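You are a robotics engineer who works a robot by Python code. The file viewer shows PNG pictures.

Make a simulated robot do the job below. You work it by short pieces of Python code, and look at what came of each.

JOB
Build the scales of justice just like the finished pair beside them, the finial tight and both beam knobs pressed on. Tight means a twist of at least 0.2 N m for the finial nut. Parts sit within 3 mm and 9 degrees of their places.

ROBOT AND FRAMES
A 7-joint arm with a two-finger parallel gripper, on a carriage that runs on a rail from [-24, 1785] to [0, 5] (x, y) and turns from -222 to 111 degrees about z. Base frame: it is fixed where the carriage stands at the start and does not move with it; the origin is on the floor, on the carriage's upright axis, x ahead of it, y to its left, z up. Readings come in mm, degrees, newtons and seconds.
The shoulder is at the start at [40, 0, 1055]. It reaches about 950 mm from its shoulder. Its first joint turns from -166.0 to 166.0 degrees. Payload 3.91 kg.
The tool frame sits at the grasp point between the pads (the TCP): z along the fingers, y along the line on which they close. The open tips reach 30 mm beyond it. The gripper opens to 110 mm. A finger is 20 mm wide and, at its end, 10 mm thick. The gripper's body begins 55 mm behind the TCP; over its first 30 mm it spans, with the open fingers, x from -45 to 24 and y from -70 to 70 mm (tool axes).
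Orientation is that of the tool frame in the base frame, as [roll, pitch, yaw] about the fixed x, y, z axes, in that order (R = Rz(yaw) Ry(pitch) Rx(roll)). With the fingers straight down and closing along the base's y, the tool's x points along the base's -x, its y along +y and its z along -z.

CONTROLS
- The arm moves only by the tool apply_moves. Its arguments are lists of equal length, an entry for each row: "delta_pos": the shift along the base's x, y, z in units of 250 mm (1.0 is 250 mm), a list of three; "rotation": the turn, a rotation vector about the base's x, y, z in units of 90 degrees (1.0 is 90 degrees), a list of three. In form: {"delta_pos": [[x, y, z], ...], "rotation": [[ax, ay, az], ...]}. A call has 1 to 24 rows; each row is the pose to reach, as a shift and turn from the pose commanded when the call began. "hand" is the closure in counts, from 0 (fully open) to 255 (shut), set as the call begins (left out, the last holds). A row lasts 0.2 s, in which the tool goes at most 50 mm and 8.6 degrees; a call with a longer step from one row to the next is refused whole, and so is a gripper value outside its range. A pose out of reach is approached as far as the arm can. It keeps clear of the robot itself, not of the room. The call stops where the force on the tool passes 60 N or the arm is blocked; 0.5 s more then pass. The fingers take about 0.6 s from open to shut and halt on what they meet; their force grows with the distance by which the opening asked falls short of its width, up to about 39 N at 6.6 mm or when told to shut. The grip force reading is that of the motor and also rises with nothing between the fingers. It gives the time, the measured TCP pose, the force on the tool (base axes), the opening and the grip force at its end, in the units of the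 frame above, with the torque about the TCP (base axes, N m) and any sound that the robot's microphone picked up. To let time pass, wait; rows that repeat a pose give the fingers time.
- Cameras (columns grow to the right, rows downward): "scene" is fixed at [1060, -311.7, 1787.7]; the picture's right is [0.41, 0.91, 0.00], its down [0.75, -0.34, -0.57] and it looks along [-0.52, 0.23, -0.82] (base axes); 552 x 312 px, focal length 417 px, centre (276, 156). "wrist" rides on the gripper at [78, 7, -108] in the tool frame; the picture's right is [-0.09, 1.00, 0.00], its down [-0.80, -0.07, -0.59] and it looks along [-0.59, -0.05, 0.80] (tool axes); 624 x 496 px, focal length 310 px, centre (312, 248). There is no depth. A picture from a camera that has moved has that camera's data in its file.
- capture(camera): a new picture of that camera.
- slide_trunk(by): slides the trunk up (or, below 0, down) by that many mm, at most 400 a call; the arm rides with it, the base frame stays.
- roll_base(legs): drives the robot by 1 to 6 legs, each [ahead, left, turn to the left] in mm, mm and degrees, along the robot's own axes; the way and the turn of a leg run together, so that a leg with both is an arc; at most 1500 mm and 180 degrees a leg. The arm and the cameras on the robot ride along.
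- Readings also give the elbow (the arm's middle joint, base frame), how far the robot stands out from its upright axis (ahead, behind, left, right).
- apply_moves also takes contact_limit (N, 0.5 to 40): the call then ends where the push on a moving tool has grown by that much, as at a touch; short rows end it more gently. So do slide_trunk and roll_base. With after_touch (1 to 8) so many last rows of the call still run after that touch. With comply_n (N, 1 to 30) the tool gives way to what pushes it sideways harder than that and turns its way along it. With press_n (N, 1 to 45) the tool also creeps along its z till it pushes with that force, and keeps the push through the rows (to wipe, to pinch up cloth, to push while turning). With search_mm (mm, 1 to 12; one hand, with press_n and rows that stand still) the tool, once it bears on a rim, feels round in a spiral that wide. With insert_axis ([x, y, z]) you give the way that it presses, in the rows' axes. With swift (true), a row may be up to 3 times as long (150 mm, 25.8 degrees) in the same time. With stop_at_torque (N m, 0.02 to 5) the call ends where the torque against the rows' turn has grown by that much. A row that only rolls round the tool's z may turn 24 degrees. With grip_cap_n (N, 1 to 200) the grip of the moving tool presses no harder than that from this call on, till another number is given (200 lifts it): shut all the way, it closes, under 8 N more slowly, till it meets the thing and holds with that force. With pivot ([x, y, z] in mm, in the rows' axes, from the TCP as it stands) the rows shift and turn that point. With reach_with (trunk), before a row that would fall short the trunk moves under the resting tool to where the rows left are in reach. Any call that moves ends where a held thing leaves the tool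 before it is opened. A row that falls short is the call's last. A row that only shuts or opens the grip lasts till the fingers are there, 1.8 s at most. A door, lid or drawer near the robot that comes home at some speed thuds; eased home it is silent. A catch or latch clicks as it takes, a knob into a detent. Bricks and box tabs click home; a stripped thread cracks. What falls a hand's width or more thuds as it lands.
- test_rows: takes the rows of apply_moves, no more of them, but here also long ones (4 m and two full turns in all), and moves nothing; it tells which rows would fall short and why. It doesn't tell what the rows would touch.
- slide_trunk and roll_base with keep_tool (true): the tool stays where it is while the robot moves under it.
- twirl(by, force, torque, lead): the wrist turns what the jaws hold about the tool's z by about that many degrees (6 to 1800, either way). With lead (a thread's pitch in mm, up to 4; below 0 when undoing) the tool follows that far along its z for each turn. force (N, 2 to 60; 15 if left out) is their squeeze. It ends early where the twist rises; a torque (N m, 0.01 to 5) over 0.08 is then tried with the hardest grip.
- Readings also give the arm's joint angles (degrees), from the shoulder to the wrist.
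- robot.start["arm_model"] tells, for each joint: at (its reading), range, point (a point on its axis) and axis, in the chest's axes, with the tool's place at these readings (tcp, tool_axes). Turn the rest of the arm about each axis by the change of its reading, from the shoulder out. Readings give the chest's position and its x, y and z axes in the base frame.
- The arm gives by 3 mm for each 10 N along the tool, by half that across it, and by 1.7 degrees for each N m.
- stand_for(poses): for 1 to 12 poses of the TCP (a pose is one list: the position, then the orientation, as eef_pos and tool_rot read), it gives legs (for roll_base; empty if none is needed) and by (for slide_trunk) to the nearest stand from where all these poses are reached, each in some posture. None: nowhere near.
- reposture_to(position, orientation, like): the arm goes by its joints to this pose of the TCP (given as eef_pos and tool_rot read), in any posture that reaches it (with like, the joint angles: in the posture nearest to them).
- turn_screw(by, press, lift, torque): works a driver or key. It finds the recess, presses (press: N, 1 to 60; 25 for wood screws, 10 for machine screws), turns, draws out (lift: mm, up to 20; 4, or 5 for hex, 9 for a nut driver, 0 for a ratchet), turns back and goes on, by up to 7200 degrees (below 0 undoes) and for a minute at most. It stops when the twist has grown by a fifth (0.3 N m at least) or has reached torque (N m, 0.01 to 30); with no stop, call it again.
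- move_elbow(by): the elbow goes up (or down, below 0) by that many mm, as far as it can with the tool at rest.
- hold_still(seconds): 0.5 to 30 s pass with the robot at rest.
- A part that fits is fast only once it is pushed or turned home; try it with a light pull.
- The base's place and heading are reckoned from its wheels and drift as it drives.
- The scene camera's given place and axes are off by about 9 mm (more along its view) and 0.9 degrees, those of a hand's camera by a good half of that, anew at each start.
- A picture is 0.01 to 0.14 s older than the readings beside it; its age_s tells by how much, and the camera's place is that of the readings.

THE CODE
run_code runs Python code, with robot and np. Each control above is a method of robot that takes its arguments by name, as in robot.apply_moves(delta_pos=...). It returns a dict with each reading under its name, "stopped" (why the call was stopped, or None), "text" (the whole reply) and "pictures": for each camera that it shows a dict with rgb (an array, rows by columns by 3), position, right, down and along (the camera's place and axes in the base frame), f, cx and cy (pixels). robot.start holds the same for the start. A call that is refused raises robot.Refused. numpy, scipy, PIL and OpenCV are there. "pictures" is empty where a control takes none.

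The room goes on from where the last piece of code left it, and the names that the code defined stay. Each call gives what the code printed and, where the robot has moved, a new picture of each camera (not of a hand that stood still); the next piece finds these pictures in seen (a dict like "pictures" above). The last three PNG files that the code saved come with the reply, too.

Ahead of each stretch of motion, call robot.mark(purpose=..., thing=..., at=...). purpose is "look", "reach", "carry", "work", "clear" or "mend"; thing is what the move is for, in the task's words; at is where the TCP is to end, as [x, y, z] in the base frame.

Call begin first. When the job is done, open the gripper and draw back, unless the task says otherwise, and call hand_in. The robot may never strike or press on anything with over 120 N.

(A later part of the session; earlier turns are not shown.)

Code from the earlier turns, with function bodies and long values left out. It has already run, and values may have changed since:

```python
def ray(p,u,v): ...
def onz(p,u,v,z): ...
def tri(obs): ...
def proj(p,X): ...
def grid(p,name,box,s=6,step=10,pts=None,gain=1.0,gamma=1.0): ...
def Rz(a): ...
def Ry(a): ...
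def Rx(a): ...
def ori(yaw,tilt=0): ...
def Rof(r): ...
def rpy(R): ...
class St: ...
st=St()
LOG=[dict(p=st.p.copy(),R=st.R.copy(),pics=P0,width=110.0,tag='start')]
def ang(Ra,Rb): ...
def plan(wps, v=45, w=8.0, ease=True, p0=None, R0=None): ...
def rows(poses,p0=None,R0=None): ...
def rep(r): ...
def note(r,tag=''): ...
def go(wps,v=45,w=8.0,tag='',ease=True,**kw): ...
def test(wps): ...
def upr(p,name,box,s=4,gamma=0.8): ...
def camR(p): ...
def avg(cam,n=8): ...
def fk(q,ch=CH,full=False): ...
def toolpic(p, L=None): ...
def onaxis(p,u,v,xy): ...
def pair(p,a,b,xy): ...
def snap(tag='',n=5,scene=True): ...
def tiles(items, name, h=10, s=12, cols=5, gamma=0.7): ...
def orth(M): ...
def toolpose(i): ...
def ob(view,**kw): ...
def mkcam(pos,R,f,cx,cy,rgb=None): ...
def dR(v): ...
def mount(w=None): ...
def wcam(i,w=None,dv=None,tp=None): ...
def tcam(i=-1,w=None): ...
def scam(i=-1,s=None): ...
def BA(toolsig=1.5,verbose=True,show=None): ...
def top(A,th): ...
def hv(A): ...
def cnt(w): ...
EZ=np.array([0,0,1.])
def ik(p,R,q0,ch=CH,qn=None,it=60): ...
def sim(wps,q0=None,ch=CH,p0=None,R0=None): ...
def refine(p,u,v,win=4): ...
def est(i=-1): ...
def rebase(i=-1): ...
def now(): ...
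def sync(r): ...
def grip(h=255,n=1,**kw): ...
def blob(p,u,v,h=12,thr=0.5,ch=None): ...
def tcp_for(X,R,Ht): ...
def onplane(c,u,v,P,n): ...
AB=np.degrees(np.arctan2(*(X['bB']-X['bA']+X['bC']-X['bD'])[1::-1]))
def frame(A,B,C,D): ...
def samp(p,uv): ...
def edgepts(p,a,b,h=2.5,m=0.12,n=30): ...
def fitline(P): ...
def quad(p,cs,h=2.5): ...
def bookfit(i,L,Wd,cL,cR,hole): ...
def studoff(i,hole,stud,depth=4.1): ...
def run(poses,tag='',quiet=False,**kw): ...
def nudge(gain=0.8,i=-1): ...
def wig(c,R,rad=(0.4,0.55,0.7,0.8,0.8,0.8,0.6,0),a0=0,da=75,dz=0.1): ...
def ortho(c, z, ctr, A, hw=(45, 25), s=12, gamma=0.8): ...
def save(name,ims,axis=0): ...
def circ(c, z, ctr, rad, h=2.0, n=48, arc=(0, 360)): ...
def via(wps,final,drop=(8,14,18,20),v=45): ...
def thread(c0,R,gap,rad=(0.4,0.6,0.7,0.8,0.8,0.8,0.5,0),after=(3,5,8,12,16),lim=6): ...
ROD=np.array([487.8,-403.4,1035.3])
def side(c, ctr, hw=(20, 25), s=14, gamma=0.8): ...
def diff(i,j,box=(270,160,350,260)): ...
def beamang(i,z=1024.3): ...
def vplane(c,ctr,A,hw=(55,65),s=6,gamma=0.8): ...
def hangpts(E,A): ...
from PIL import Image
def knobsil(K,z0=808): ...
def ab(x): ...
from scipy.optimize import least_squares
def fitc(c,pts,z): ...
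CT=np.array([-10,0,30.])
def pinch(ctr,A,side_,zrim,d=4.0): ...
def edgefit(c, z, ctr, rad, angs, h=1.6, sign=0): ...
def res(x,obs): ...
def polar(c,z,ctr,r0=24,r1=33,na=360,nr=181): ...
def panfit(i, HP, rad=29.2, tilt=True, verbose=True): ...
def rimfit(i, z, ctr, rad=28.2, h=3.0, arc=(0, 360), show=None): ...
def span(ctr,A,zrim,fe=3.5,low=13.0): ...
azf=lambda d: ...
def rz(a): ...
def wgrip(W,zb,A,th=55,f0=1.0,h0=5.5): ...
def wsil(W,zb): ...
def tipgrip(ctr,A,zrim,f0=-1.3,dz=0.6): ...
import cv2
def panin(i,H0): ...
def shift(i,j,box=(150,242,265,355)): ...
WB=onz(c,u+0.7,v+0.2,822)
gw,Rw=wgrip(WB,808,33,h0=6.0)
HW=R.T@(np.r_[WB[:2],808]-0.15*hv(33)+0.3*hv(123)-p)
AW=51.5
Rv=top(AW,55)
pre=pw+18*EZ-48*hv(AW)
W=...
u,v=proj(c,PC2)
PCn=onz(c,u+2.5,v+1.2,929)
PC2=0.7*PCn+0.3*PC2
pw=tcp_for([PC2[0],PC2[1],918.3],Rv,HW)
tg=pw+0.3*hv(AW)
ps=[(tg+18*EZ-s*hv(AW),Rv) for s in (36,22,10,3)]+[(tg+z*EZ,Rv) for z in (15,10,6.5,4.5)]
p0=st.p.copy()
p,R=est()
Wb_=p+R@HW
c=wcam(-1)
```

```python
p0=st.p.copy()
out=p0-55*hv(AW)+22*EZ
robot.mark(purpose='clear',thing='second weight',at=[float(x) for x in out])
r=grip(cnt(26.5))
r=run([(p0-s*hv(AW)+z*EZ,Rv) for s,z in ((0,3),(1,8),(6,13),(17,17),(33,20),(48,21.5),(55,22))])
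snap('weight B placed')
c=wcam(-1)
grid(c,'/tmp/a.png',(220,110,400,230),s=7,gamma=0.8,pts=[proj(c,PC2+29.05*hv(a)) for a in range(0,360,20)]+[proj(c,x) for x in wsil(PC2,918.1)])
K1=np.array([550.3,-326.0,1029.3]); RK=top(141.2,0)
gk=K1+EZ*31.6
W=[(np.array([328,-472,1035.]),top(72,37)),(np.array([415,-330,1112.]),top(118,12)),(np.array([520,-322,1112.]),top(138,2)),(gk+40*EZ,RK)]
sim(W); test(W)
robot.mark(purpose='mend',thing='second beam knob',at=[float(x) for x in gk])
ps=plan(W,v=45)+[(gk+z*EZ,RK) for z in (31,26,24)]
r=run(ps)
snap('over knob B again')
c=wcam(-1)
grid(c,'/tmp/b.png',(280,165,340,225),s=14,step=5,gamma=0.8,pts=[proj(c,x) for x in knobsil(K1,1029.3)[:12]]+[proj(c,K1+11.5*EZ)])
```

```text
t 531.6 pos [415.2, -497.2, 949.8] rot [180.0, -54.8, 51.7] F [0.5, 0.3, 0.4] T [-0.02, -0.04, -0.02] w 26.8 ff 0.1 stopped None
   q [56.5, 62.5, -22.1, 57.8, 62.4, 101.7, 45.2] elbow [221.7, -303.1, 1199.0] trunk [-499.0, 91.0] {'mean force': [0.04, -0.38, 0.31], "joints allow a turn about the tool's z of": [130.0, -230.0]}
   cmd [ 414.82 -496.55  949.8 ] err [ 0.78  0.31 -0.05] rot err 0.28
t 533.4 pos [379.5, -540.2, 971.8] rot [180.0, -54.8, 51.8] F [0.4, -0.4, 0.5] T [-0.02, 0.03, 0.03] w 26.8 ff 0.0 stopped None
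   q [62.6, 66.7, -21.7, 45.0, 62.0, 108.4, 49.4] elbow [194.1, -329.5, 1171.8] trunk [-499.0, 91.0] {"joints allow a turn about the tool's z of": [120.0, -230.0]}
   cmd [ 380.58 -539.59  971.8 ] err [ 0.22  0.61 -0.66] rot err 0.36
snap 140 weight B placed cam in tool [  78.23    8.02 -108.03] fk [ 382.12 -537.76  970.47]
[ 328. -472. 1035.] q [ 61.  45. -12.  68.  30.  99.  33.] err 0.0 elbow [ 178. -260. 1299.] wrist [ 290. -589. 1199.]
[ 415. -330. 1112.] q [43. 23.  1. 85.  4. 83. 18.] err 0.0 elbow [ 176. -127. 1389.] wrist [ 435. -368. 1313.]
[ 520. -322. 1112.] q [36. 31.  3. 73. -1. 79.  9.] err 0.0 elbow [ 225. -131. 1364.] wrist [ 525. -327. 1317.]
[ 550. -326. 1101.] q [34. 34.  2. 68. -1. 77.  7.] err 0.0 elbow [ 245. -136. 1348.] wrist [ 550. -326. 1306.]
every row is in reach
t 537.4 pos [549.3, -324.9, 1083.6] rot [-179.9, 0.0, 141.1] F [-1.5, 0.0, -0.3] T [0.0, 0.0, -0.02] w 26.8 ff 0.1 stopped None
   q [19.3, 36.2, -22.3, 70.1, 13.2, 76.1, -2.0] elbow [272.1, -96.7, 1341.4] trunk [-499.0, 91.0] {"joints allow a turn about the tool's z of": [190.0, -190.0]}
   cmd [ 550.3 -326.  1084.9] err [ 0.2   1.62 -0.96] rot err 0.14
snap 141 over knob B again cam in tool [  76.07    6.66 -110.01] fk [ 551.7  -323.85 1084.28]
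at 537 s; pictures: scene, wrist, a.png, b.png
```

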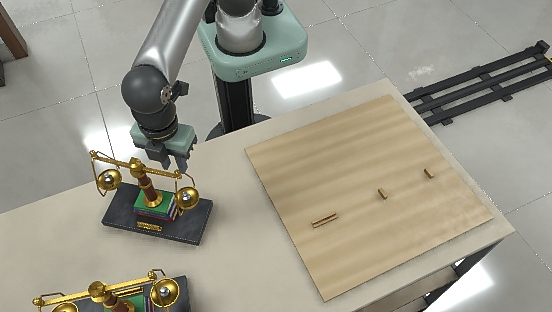

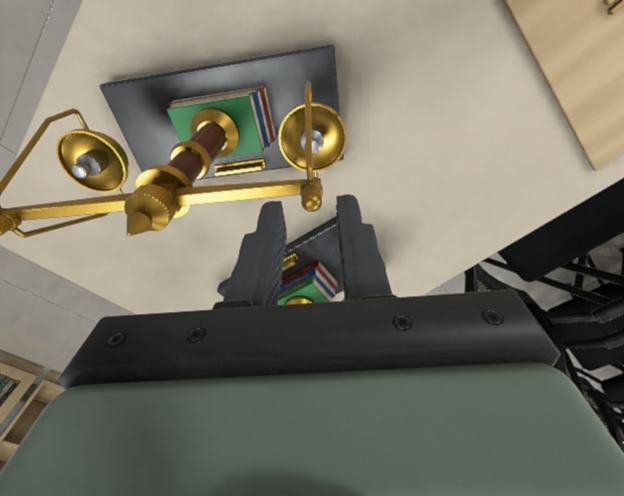

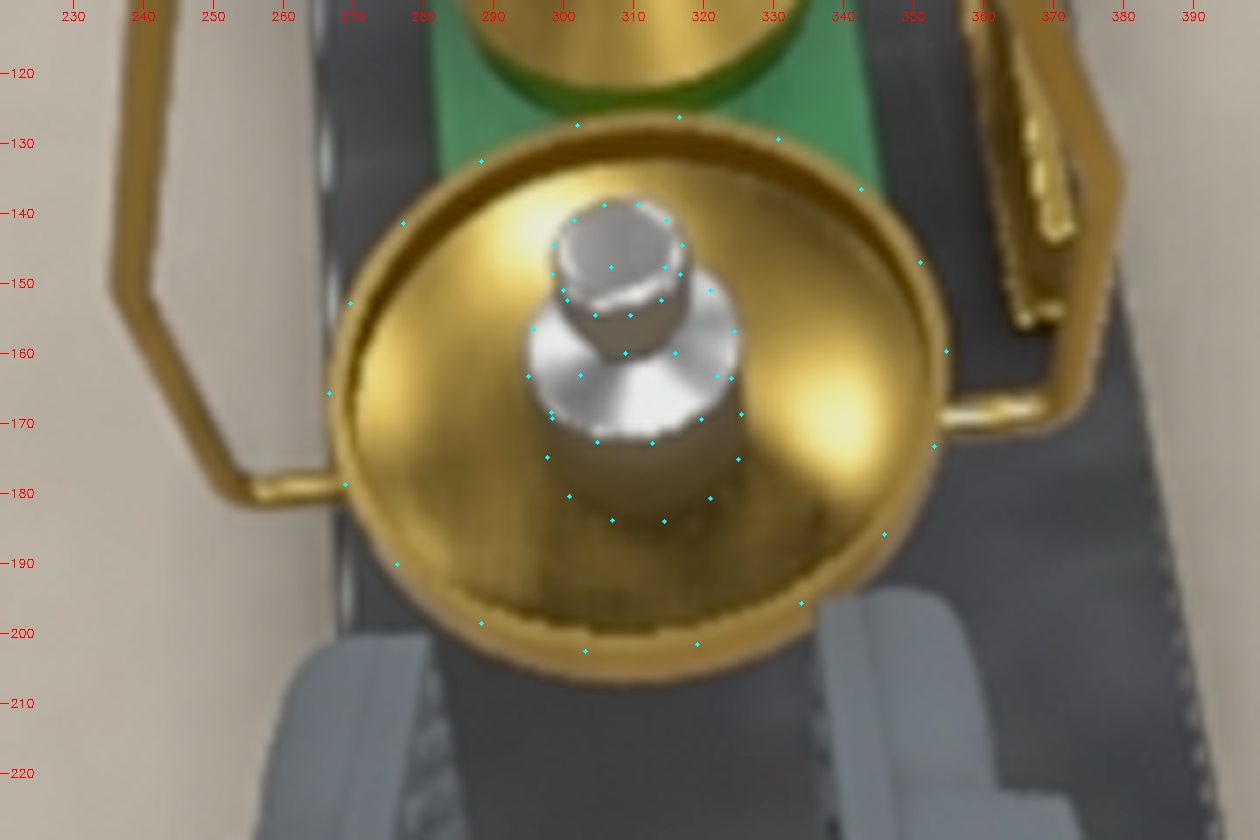

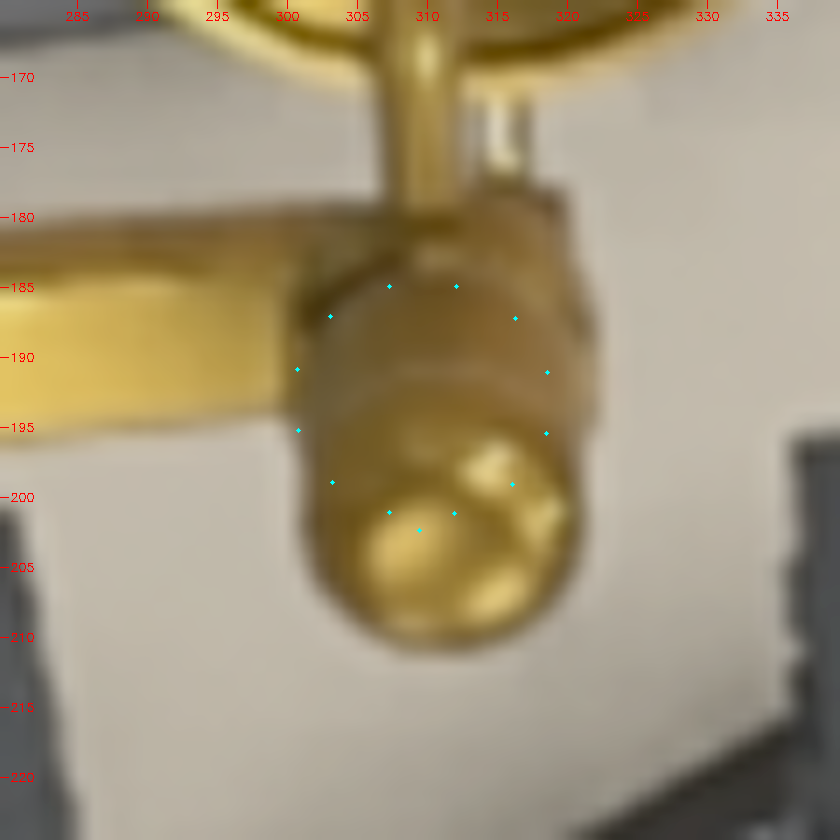

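```python
from scipy.ndimage import map_coordinates
def lineang(c,z,ctr,A,l0,spans,h=4.0,sgn=0):
    # strongest edge near the line ctr + l0*hv(A+90) + s*hv(A) on plane z; returns angle and offset
    g=c['rgb'].astype(float); ch=np.stack([g.mean(2),g[...,0]-g[...,2]],-1); S=[];L=[]
    for s0,s1 in spans:
        for s in np.arange(s0,s1,2.):
            ls=np.linspace(l0-h,l0+h,65); uv=np.array([proj(c,np.r_[ctr[:2],z]+s*hv(A)+l*hv(A+90)) for l in ls])
            if uv.min()<2 or uv[:,0].max()>621: continue
            d=np.sqrt(sum(np.gradient(map_coordinates(ch[...,k],[uv[:,1],uv[:,0]],order=3))**2 for k in range(2)))
            w=np.clip(d-0.6*d.max(),0,None); S.append(s); L.append((w*ls).sum()/w.sum())
    S=np.array(S);L=np.array(L); f=least_squares(lambda x:x[0]*S+x[1]-L,[0,l0],loss='soft_l1',f_scale=0.1)
    return round(A+np.degrees(np.arctan(f.x[0])),2),round(f.x[1],2),round(float(np.median(np.abs(f.fun))),2),len(S)
print('base back edge',lineang(c,821.4,ROD,AB,54,[(-110,110)],h=5))
print('beam far edge',lineang(c,1024.3,ROD,AB-2.6,-3.75,[(-85,-25),(30,88)],h=2.5))
K1=onz(c,311,201.3,1040.8); K1[2]=1029.3; print(K1,azf(K1-ROD)-AB)
p,R=est(141); gk=K1+EZ*31.8-0.6*(p-st.p)*[1,1,0]
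r=run([(gk+z*EZ,RK) for z in (18,10,5,2,0.5)],contact_limit=3)
assert not r['stopped']
snap('at knob B again',scene=False)
p,R=est(); print(R.T@(K1-p))
c=wcam(-1); grid(c,'/tmp/b.png',(275,180,345,245),s=12,step=5,gamma=0.8,pts=[proj(c,p+R@np.array([0,0,31.8-11.5]))])
```

```text
base back edge (np.float64(52.82), np.float64(53.17), 0.65, 110)
beam far edge (np.float64(51.61), np.float64(-3.25), 0.19, 59)
[ 550.43 -324.89 1029.3 ] -2.329793235004118
t 538.8 pos [549.0, -323.3, 1061.8] rot [-179.9, 0.0, 141.1] F [0.3, 0.0, 0.1] T [0.01, -0.01, -0.01] w 26.8 ff 0.2 stopped None
   q [19.2, 36.9, -22.0, 72.5, 13.5, 73.1, -2.2] elbow [275.2, -99.9, 1336.6] trunk [-499.0, 91.0] {"joints allow a turn about the tool's z of": [200.0, -190.0]}
   cmd [ 550.3  -325.47 1061.6 ] err [0.14 2.2  0.35] rot err 0.14
snap 142 at knob B again cam in tool [  75.48    6.24 -109.51] fk [ 551.88 -323.23 1062.09]
[-0.51 -0.66 33.11]
at 539 s; pictures: scene, wrist, b.png
```

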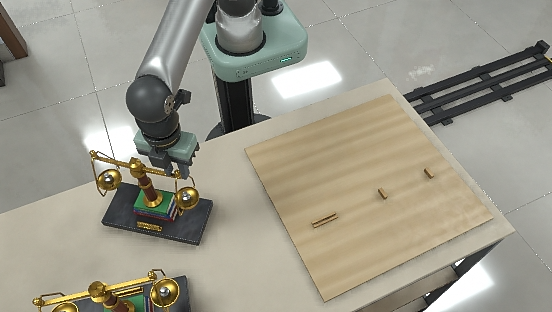

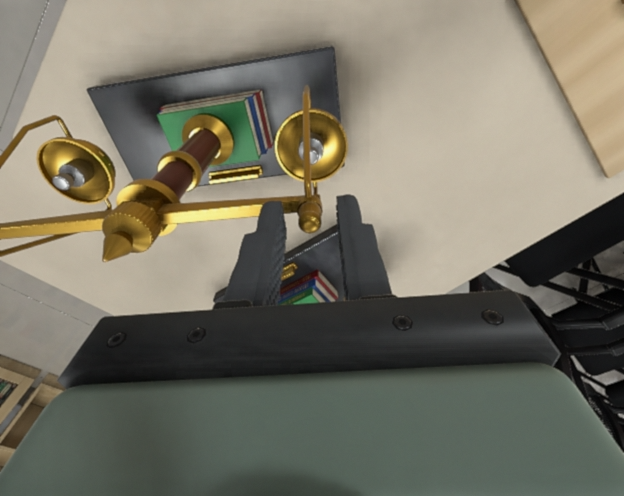

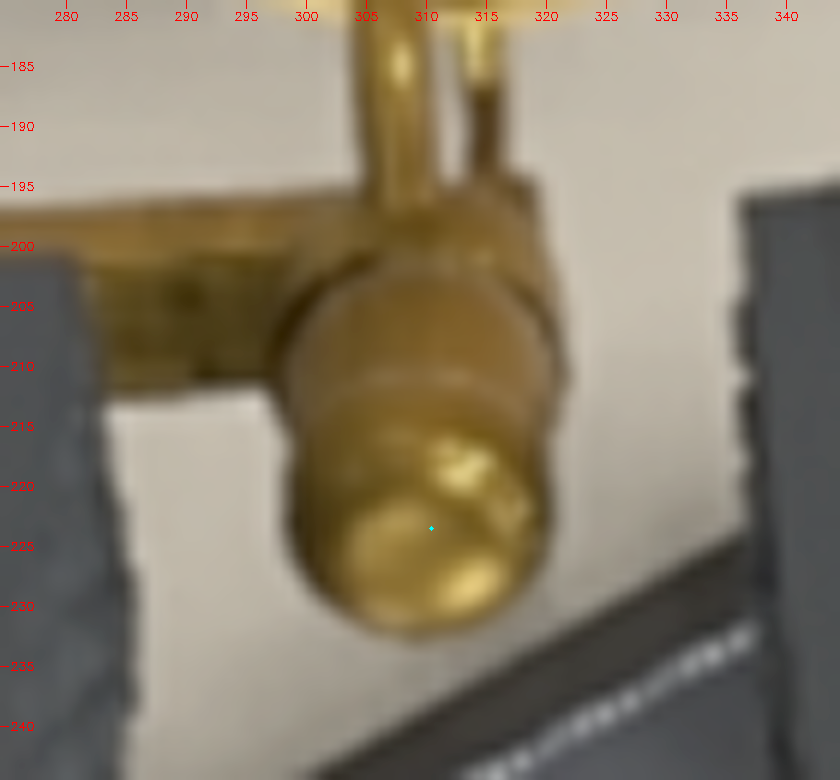

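```python
r=grip(255,grip_cap_n=25)
snap('knob B regripped',scene=False)
robot.mark(purpose='mend',thing='second beam knob',at=[float(x) for x in st.p-1*EZ])
p0=st.p.copy()
r=run([(p0-EZ*z,RK) for z in np.arange(1.0,7.1,1.0)],contact_limit=14)
print('heard',r.get('heard'))
snap('knob B repressed',scene=False)
p,R=est(); print(p)
c=wcam(-1); grid(c,'/tmp/b.png',(275,180,345,245),s=12,step=5,gamma=0.8)
```

```text
t 540.6 pos [549.0, -323.2, 1061.7] rot [-179.9, 0.0, 141.1] F [0.5, -0.2, -0.3] T [0.01, 0.02, 0.02] w 11.2 ff 19.2 stopped None
   q [19.2, 36.9, -22.0, 72.5, 13.5, 73.0, -2.2] elbow [275.2, -99.9, 1336.6] trunk [-499.0, 91.0] {'mean force': [0.12, -0.11, 0.11], "joints allow a turn about the tool's z of": [200.0, -190.0]}
   cmd [ 550.3  -325.47 1061.6 ] err [0.28 2.13 0.3 ] rot err 0.14
snap 143 knob B regripped cam in tool [  75.48    6.24 -109.51] fk [ 552.15 -323.47 1062.09]
t 542.2 pos [550.1, -324.6, 1060.9] rot [-179.9, 0.4, 141.3] F [0.5, 0.6, 11.4] T [0.0, 0.01, 0.03] w 11.1 ff 23.2 stopped None
   q [19.2, 36.8, -22.0, 72.9, 13.5, 72.5, -2.3] elbow [276.3, -96.9, 1336.8] trunk [-499.0, 91.0] {"joints allow a turn about the tool's z of": [200.0, -190.0], 'heard': 'snap'}
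   cmd [ 550.3  -325.47 1054.6 ] err [0.32 1.4  6.25] rot err 0.42
heard snap
snap 144 knob B repressed cam in tool [  78.51    7.28 -109.76] fk [ 551.14 -323.54 1060.81]
[ 550.36 -324.12 1061.48]
at 542 s; pictures: scene, wrist, b.png
```

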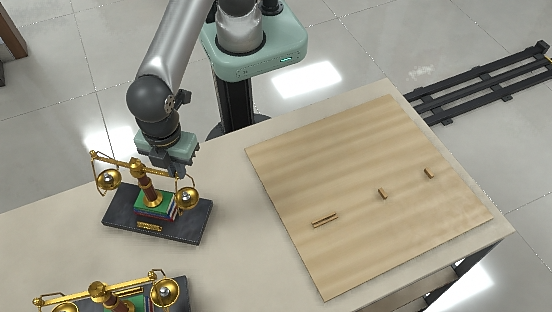

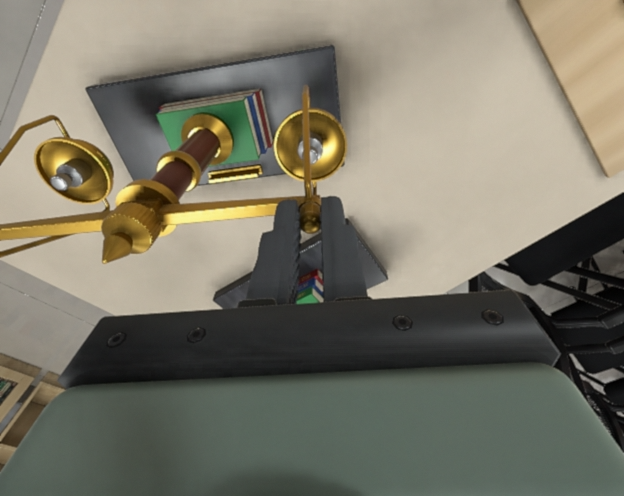

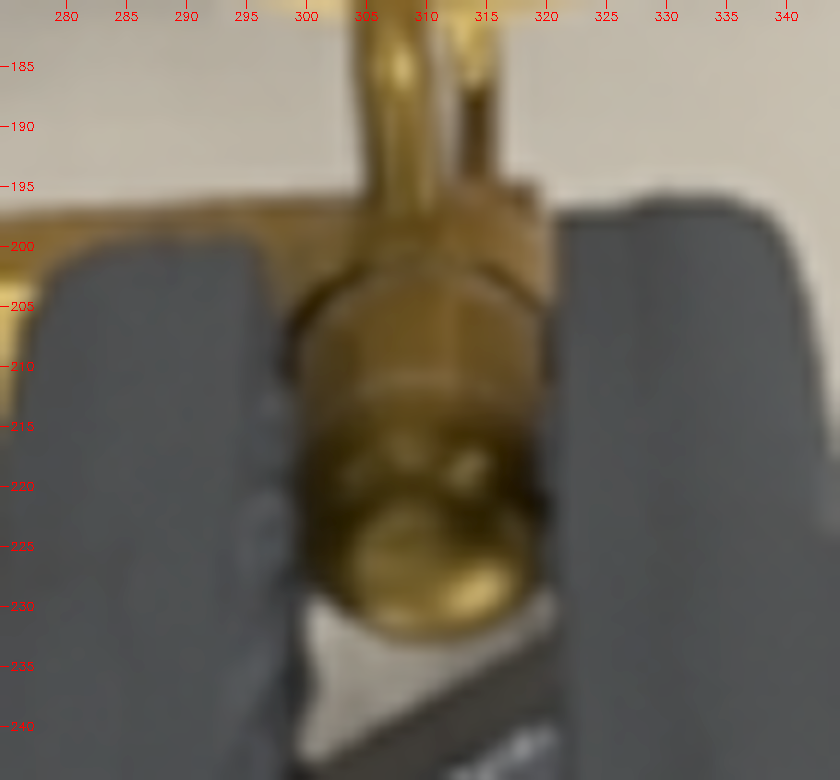

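```python
pS=np.array([550.3,-325.0,1061.0])
r=run([(pS-3*EZ,RK),(pS,RK)])
print(r['contact_force'])
piv=np.r_[ROD[:2],0]
def arc(a): return (piv+rz(a)@(pS-piv),rz(a)@RK)
robot.mark(purpose='mend',thing='beam',at=[float(x) for x in arc(2.3)[0]])
r=run([arc(a) for a in np.arange(0.3,2.41,0.3)],contact_limit=5)
snap('beam turned',scene=False)
c=wcam(-1); p,R=est()
print(lineang(c,1024.3,ROD,AB-0.5,-3.4,[(-70,-25),(30,78)],h=2.5), lineang(wcam(143),1024.3,ROD,AB-2.3,-3.4,[(-70,-25),(30,78)],h=2.5))
print('pin',azf(p-ROD)-AB, azf(est(143)[0]-ROD)-AB)
```

```text
t 542.9 pos [549.3, -324.3, 1062.4] rot [180.0, 0.1, 141.2] F [-0.5, -1.0, 0.2] T [0.0, -0.08, 0.0] w 11.1 ff 23.8 stopped None
   q [19.2, 36.7, -22.0, 72.9, 13.5, 72.8, -2.3] elbow [276.5, -98.4, 1334.3] trunk [-499.0, 91.0] {"joints allow a turn about the tool's z of": [200.0, -190.0]}
   cmd [ 550.3 -325.  1061. ] err [-0.29  1.24  0.96] rot err 0.10
[-0.5, -1.0, 0.2]
t 544.8 pos [546.8, -323.4, 1062.4] rot [-179.9, 0.1, 143.7] F [1.9, 0.3, 2.7] T [-0.01, -0.04, 0.02] w 11.1 ff 23.5 stopped None
   q [19.4, 36.1, -21.4, 73.8, 13.1, 72.3, -4.5] elbow [275.7, -97.1, 1340.8] trunk [-499.0, 91.0] {"joints allow a turn about the tool's z of": [200.0, -190.0]}
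   cmd [ 546.96 -322.45 1061.  ] err [0.74 0.14 0.99] rot err 0.17
snap 145 beam turned cam in tool [  78.22    7.73 -107.15] fk [ 548.6  -321.22 1061.58]
(np.float64(53.94), np.float64(-3.24), 0.2, 47) (np.float64(52.09), np.float64(-3.21), 0.27, 47)
pin -0.14982084074391366 -2.082041726982723
at 545 s; pictures: scene, wrist
```

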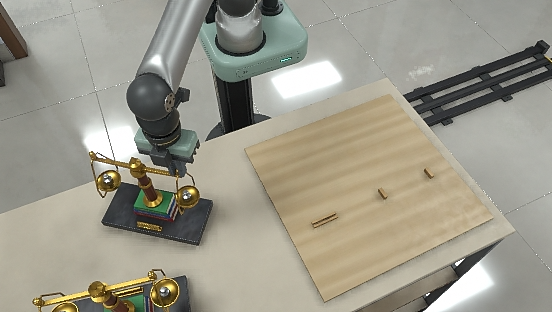

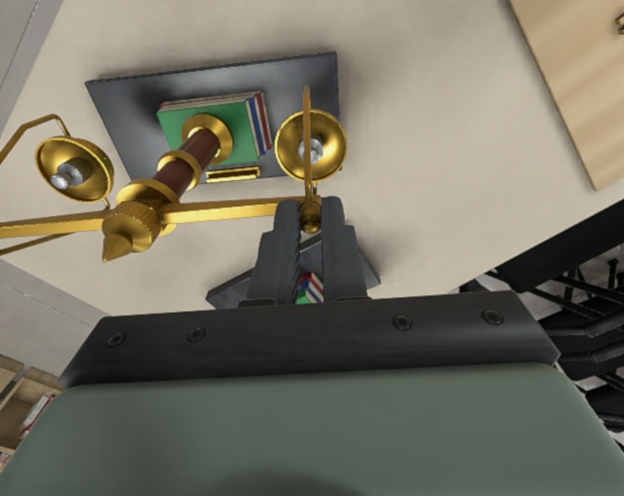

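```python
robot.mark(purpose='work',thing='second beam knob',at=[float(x) for x in st.p+2*EZ])
p0=st.p.copy(); R0=st.R.copy()
r=run([(p0+z*EZ,R0) for z in (1.5,2.8,2.8,2.8,2.8)])
snap('knob B pulled again',scene=False)
print(est()[0])
ims=[LOG[i]['pics']['wrist']['rgb'][185:270,90:180] for i in (143,145,146)]
Image.fromarray(np.hstack(ims)).resize((1890,595),Image.LANCZOS).save('/tmp/a.png')
```

```text
t 545.9 pos [546.6, -323.2, 1062.6] rot [-180.0, 0.0, 143.7] F [0.1, 0.4, -1.3] T [0.01, -0.04, 0.03] w 11.1 ff 23.5 stopped None
   q [19.4, 36.0, -21.4, 73.8, 13.1, 72.4, -4.5] elbow [275.7, -97.1, 1340.8] trunk [-499.0, 91.0] {'mean force': [0.17, -0.08, -1.87], "joints allow a turn about the tool's z of": [200.0, -190.0]}
   cmd [ 546.96 -322.45 1063.8 ] err [ 0.55  0.31 -1.2 ] rot err 0.10
snap 146 knob B pulled again cam in tool [  78.21    7.82 -107.2 ] fk [ 548.42 -321.08 1062.61]
[ 547.26 -322.3  1062.34]
at 546 s; pictures: scene, wrist, a.png
```

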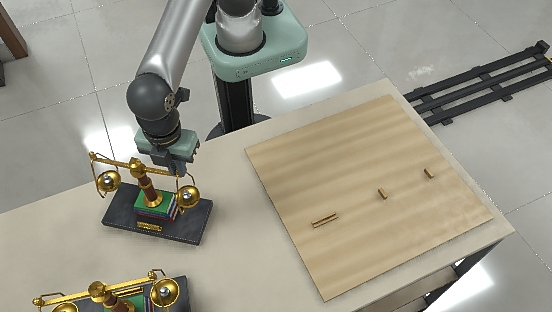

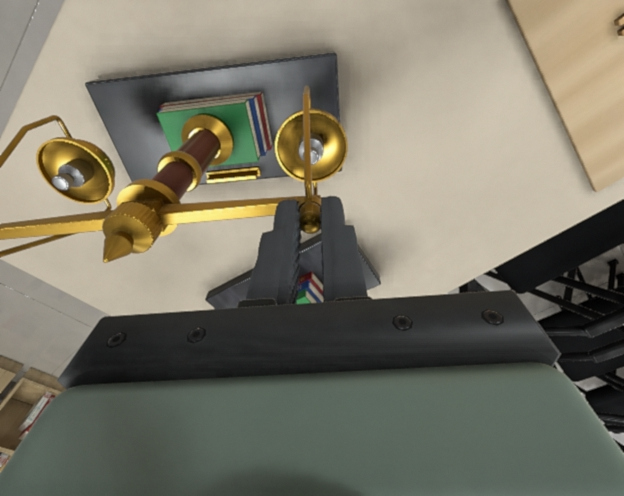

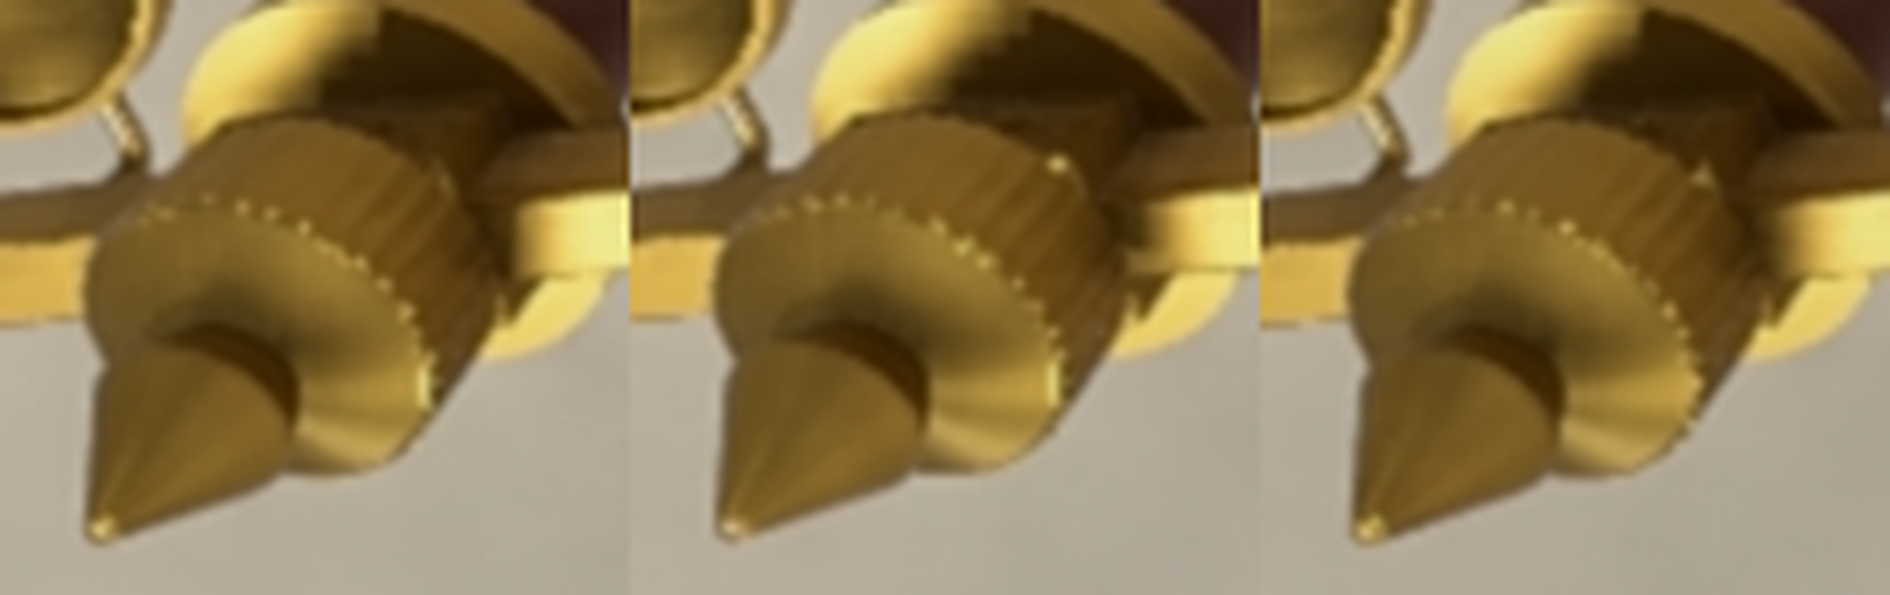

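```python
RK=top(143.75,0)
K2=np.array([428.3,-484.4,1029.3]); gk=K2+31.8*EZ
robot.mark(purpose='clear',thing='second beam knob',at=[float(x) for x in st.p+45*EZ])
r=grip(cnt(27))
r=go([(st.p+44*EZ,RK)],v=30)
snap('knob B left')
robot.mark(purpose='mend',thing='first beam knob',at=[float(x) for x in gk])
ps=plan([(gk+50*EZ+25*hv(AB),RK),(gk+38*EZ,RK)],v=40)+[(gk+z*EZ,RK) for z in (28,22.5,20.5)]
r=run(ps)
snap('over knob A again')
c=wcam(-1)
grid(c,'/tmp/b.png',(280,165,340,225),s=14,step=5,gamma=0.8,pts=[proj(c,x) for x in knobsil(K2,1029.3)[:12]]+[proj(c,K2+11.5*EZ)])
ims=[LOG[i]['pics']['wrist']['rgb'][125:215,440:530] for i in (85,-1)]
Image.fromarray(np.hstack(ims)).resize((1440,720),Image.LANCZOS).save('/tmp/a.png')
Image.fromarray(LOG[-2]['pics']['wrist']['rgb'][20:260,0:400]).resize((1600,960),Image.LANCZOS).save('/tmp/c.png')
```

```text
t 546.5 pos [545.8, -321.9, 1063.4] rot [-180.0, 0.0, 143.7] F [-0.1, 0.5, 0.1] T [0.03, 0.0, 0.01] w 27.1 ff 0.1 stopped None
   q [19.4, 36.0, -21.4, 73.7, 13.1, 72.6, -4.5] elbow [275.7, -97.1, 1340.8] trunk [-499.0, 91.0] {'mean force': [-0.1, -0.07, -0.87], "joints allow a turn about the tool's z of": [200.0, -190.0]}
   cmd [ 546.96 -322.45 1063.8 ] err [ 0.06  1.1  -0.5 ] rot err 0.10
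t 547.4 pos [546.7, -322.4, 1107.6] rot [-179.9, 0.0, 143.7] F [0.4, 1.1, -0.1] T [-0.01, 0.0, 0.0] w 27.1 ff 0.0 stopped None
   q [19.7, 34.7, -21.7, 68.6, 12.4, 78.8, -3.7] elbow [264.8, -94.3, 1345.9] trunk [-499.0, 91.0] {"joints allow a turn about the tool's z of": [200.0, -180.0]}
   cmd [ 546.96 -322.45 1107.8 ] err [0.53 0.73 0.01] rot err 0.11
snap 147 knob B left cam in tool [  78.41    7.23 -109.41] fk [ 548.29 -321.05 1108.03]
t 549.7 pos [427.6, -483.8, 1082.2] rot [-180.0, 0.0, 143.7] F [-0.8, 0.2, 0.4] T [0.02, 0.02, -0.02] w 27.1 ff 0.1 stopped None
   q [38.9, 39.0, -22.4, 65.8, 14.3, 77.7, -23.3] elbow [240.0, -179.7, 1326.0] trunk [-499.0, 91.0] {"joints allow a turn about the tool's z of": [210.0, -160.0]}
   cmd [ 428.3 -484.4 1081.6] err [0.06 1.17 0.22] rot err 0.05
snap 148 over knob A again cam in tool [  78.69    6.96 -108.3 ] fk [ 429.11 -482.66 1081.43]
at 550 s; pictures: scene, wrist, b.png, a.png, c.png
```

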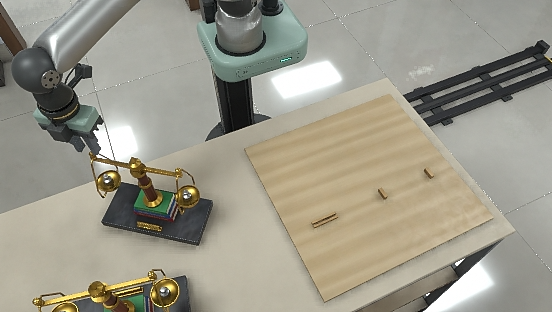

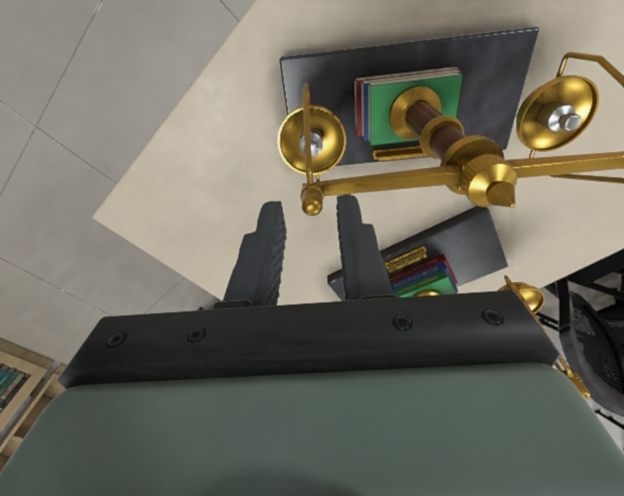

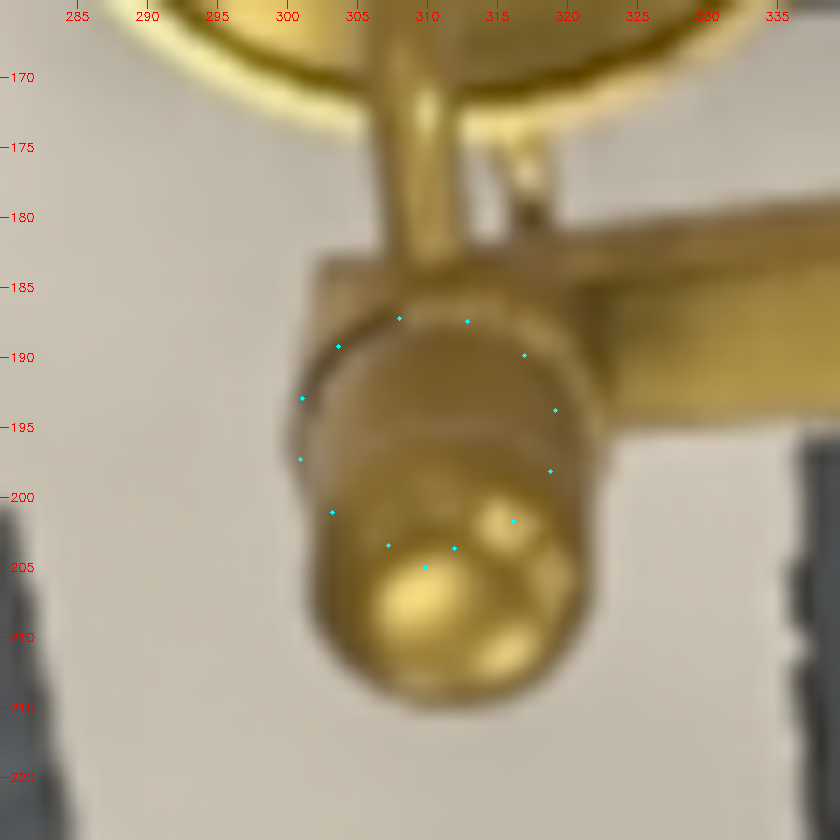

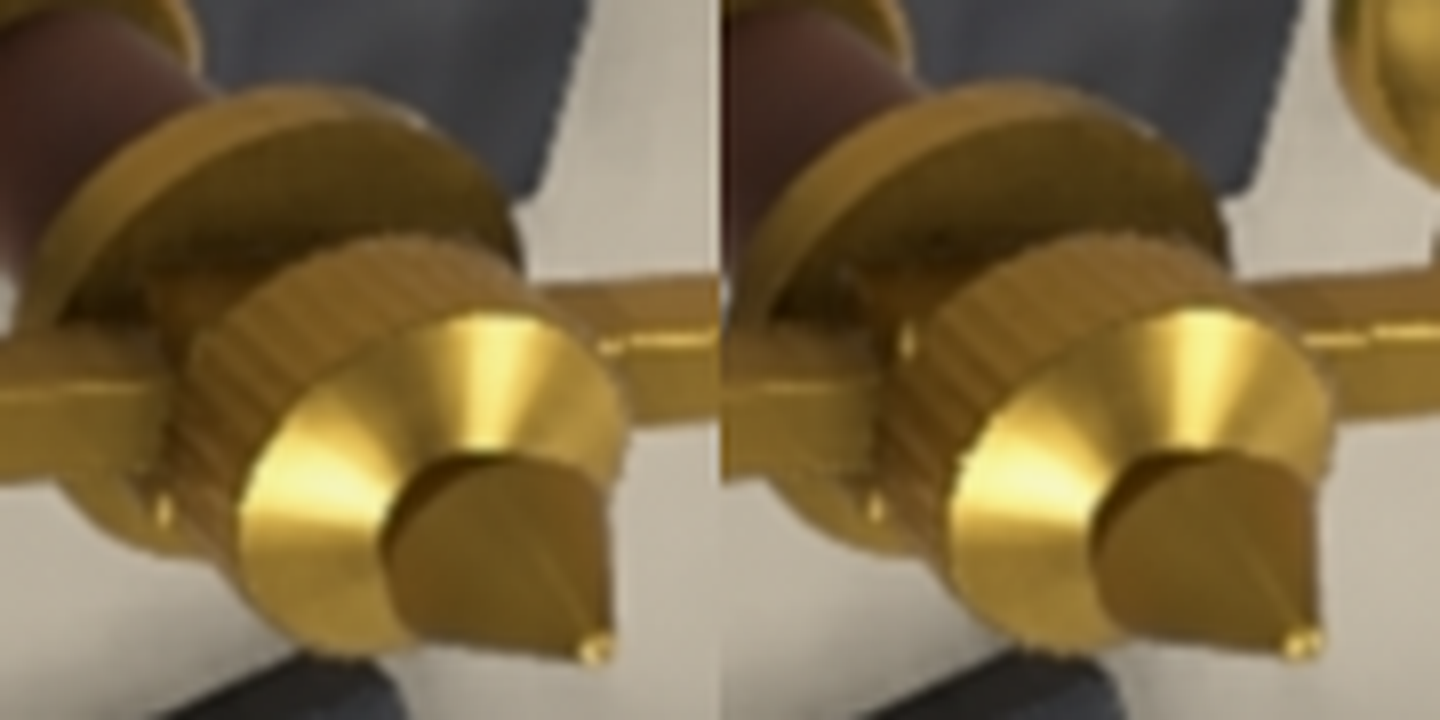

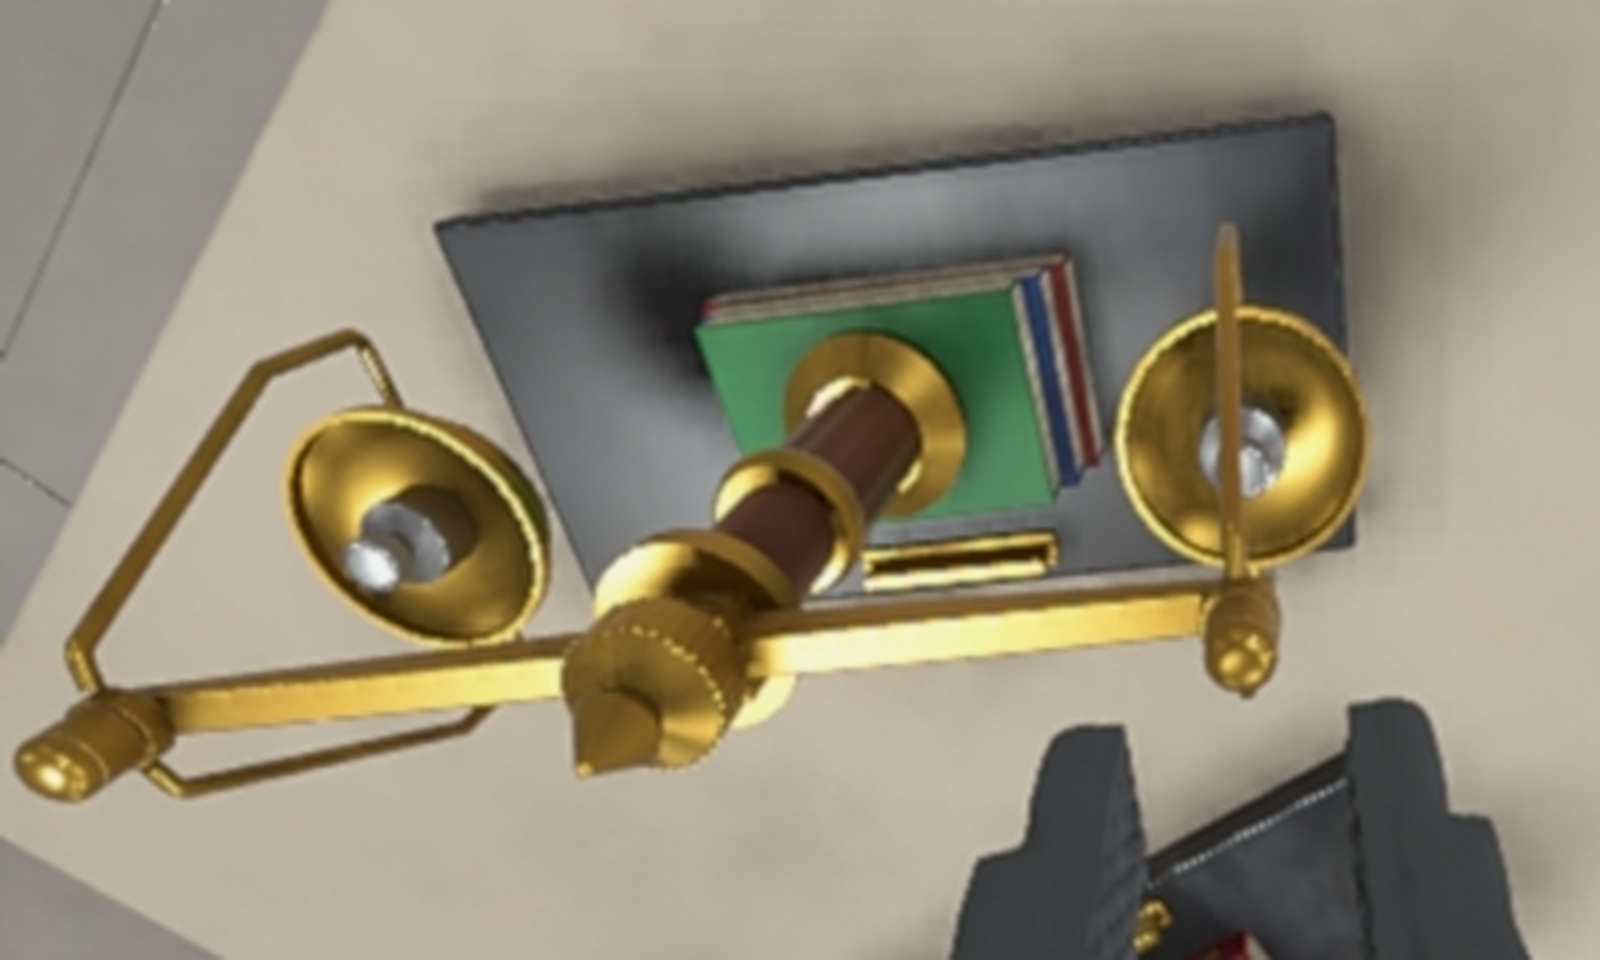

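```python
ga_,gb_=[cv2.cvtColor(LOG[i]['pics']['wrist']['rgb'],cv2.COLOR_RGB2GRAY).astype(np.float32) for i in (85,148)]
def reg(box,mode=cv2.MOTION_TRANSLATION,hp=None,init=(-1.3,0)):
    a,b=[g[box[1]:box[3],box[0]:box[2]] for g in (ga_,gb_)]
    if hp: a,b=[x-cv2.GaussianBlur(x,(0,0),hp) for x in (a,b)]
    W_=np.array([[1,0,init[0]],[0,1,init[1]]],np.float32); cc,W_=cv2.findTransformECC(a,b,W_,mode,(3,200,1e-6),None,1); return round(cc,2),np.round(W_[:,2],2)
print('finial top',reg((468,165,525,212)),'base corner L',reg((272,48,300,72),init=(0,0)),'base corner R',reg((520,20,548,45),init=(0,0)),'books',reg((350,62,400,120),init=(0,0)))
def knurl(g,off):
    cc=wcam(85); A=np.arange(150,235,0.5); out=[]
    for a in A:
        uv=np.array([proj(cc,np.r_[ROD[:2]-1.4*hv(AB)[:2]+12.2*hv(a)[:2],z]) for z in np.arange(1028,1034,0.5)])+off
        out.append(map_coordinates(g,[uv[:,1],uv[:,0]],order=3).mean())
    from scipy.ndimage import gaussian_filter1d
    out=np.array(out); return A,out-gaussian_filter1d(out,10)
A_,ka=knurl(ga_,np.zeros(2)); _,kb=knurl(gb_,reg((468,165,525,212))[1])
for n in (24,30,32,36,40): 
    za,zb=[(k*np.hanning(len(k))*np.exp(-1j*np.radians(A_)*n)).sum() for k in (ka,kb)]; print(n,round(abs(za)),round(abs(zb)),'turn %.1f'%(np.degrees(np.angle(za/zb))/n))
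K2=onz(c,311.6,205.3,1040.8); K2[2]=1029.3; print(K2,azf(ROD-K2)-AB)
p,R=est(148); gk=K2+EZ*31.6-0.7*(p-st.p)*[1,1,0]
r=run([(gk+z*EZ,RK) for z in (15,8,4,1.5,0)],contact_limit=3)
assert not r['stopped']
snap('at knob A again',scene=False)
p,R=est(); print(R.T@(K2-p))
c=wcam(-1); grid(c,'/tmp/b.png',(275,180,345,245),s=12,step=5,gamma=0.8,pts=[proj(c,p+R@np.array([0,0,31.8-11.5]))])
```

```text
finial top (0.97, array([-1.45, -0.49], dtype=float32)) base corner L (0.97, array([-0.75,  0.22], dtype=float32)) base corner R (0.94, array([-1.35, -0.25], dtype=float32)) books (0.98, array([-0.94, -0.04], dtype=float32))
24 24 30 turn 1.9
30 138 154 turn 0.3
32 161 178 turn 0.3
36 131 146 turn 0.3
40 63 70 turn -0.1
[ 429.09 -483.79 1029.3 ] 0.10679615961740296
t 551.1 pos [428.4, -485.3, 1060.7] rot [-180.0, 0.0, 143.7] F [0.8, 0.1, -0.3] T [-0.03, -0.03, 0.03] w 27.1 ff 0.0 stopped None
   q [38.8, 39.9, -22.1, 67.5, 14.5, 75.2, -23.5] elbow [241.3, -181.7, 1321.7] trunk [-499.0, 91.0] {"joints allow a turn about the tool's z of": [220.0, -170.0]}
   cmd [ 429.36 -484.49 1060.9 ] err [0.38 0.15 0.02] rot err 0.05
snap 149 at knob A again cam in tool [  77.37    7.69 -108.6 ] fk [ 431.07 -483.38 1061.13]
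[ 0.93  0.43 31.77]
at 551 s; pictures: scene, wrist, b.png
```

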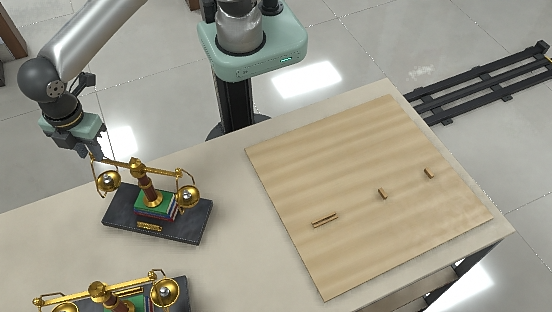

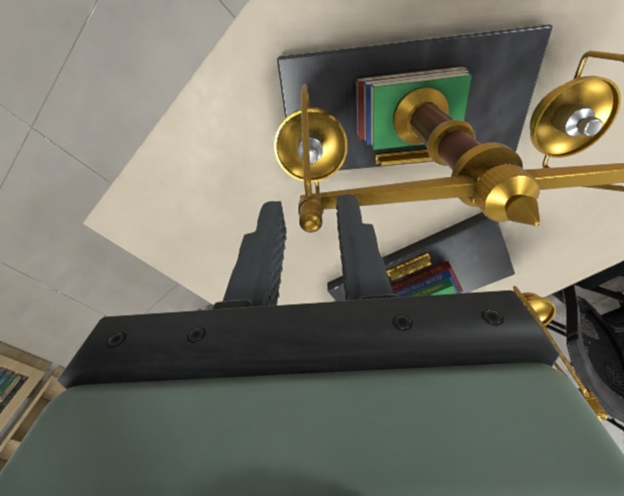

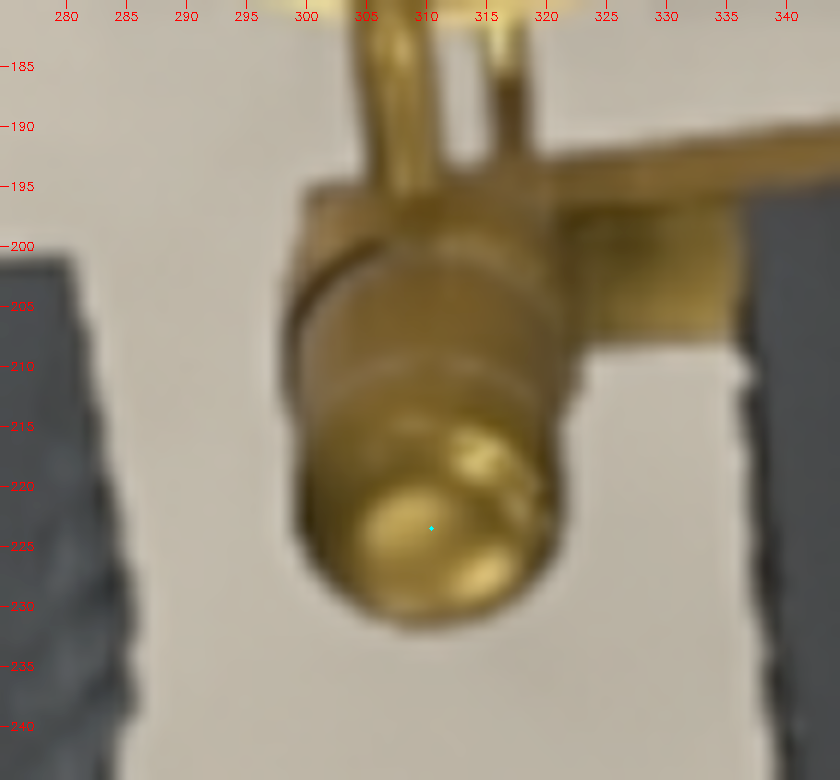

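```python
r=grip(255,grip_cap_n=25)
snap('knob A regripped',scene=False); z0=est()[0][2]
p0=st.p.copy()
robot.mark(purpose='work',thing='first beam knob',at=[float(x) for x in p0+2*EZ])
r=run([(p0+z*EZ,RK) for z in (1.2,2.4,2.4,2.4,2.4)])
snap('knob A pulled again',scene=False); print('rose',est()[0][2]-z0)
ims=[LOG[i]['pics']['wrist']['rgb'][180:245,275:365] for i in (-2,-1)]
Image.fromarray(np.hstack(ims)).resize((1620,585),Image.LANCZOS).save('/tmp/a.png')
```

```text
t 552.1 pos [428.6, -485.0, 1060.6] rot [180.0, 0.1, 143.9] F [-0.1, 0.1, -0.7] T [0.0, -0.02, -0.01] w 11.0 ff 23.2 stopped None
   q [38.9, 39.9, -22.0, 67.5, 14.5, 75.1, -23.8] elbow [244.4, -178.4, 1322.3] trunk [-499.0, 91.0] {'mean force': [0.23, 0.28, 0.07], "joints allow a turn about the tool's z of": [220.0, -170.0]}
   cmd [ 429.36 -484.49 1060.9 ] err [ 0.47  0.06 -0.11] rot err 0.18
snap 150 knob A regripped cam in tool [  76.38    6.05 -108.93] fk [ 431.05 -483.86 1060.98]
t 553.2 pos [428.7, -485.0, 1060.8] rot [-179.9, 0.0, 143.9] F [0.1, 0.4, -3.2] T [-0.03, -0.02, 0.03] w 11.0 ff 23.1 stopped None
   q [38.8, 39.8, -22.0, 67.5, 14.4, 75.2, -23.8] elbow [244.4, -178.4, 1322.3] trunk [-499.0, 91.0] {'mean force': [-0.53, 0.46, -3.46], "joints allow a turn about the tool's z of": [220.0, -170.0]}
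   cmd [ 429.36 -484.49 1063.3 ] err [ 0.75  0.42 -1.88] rot err 0.18
snap 151 knob A pulled again cam in tool [  76.48    5.92 -108.81] fk [ 431.51 -483.13 1062.04]
rose 0.47529054105348223
at 553 s; pictures: scene, wrist, a.png
```

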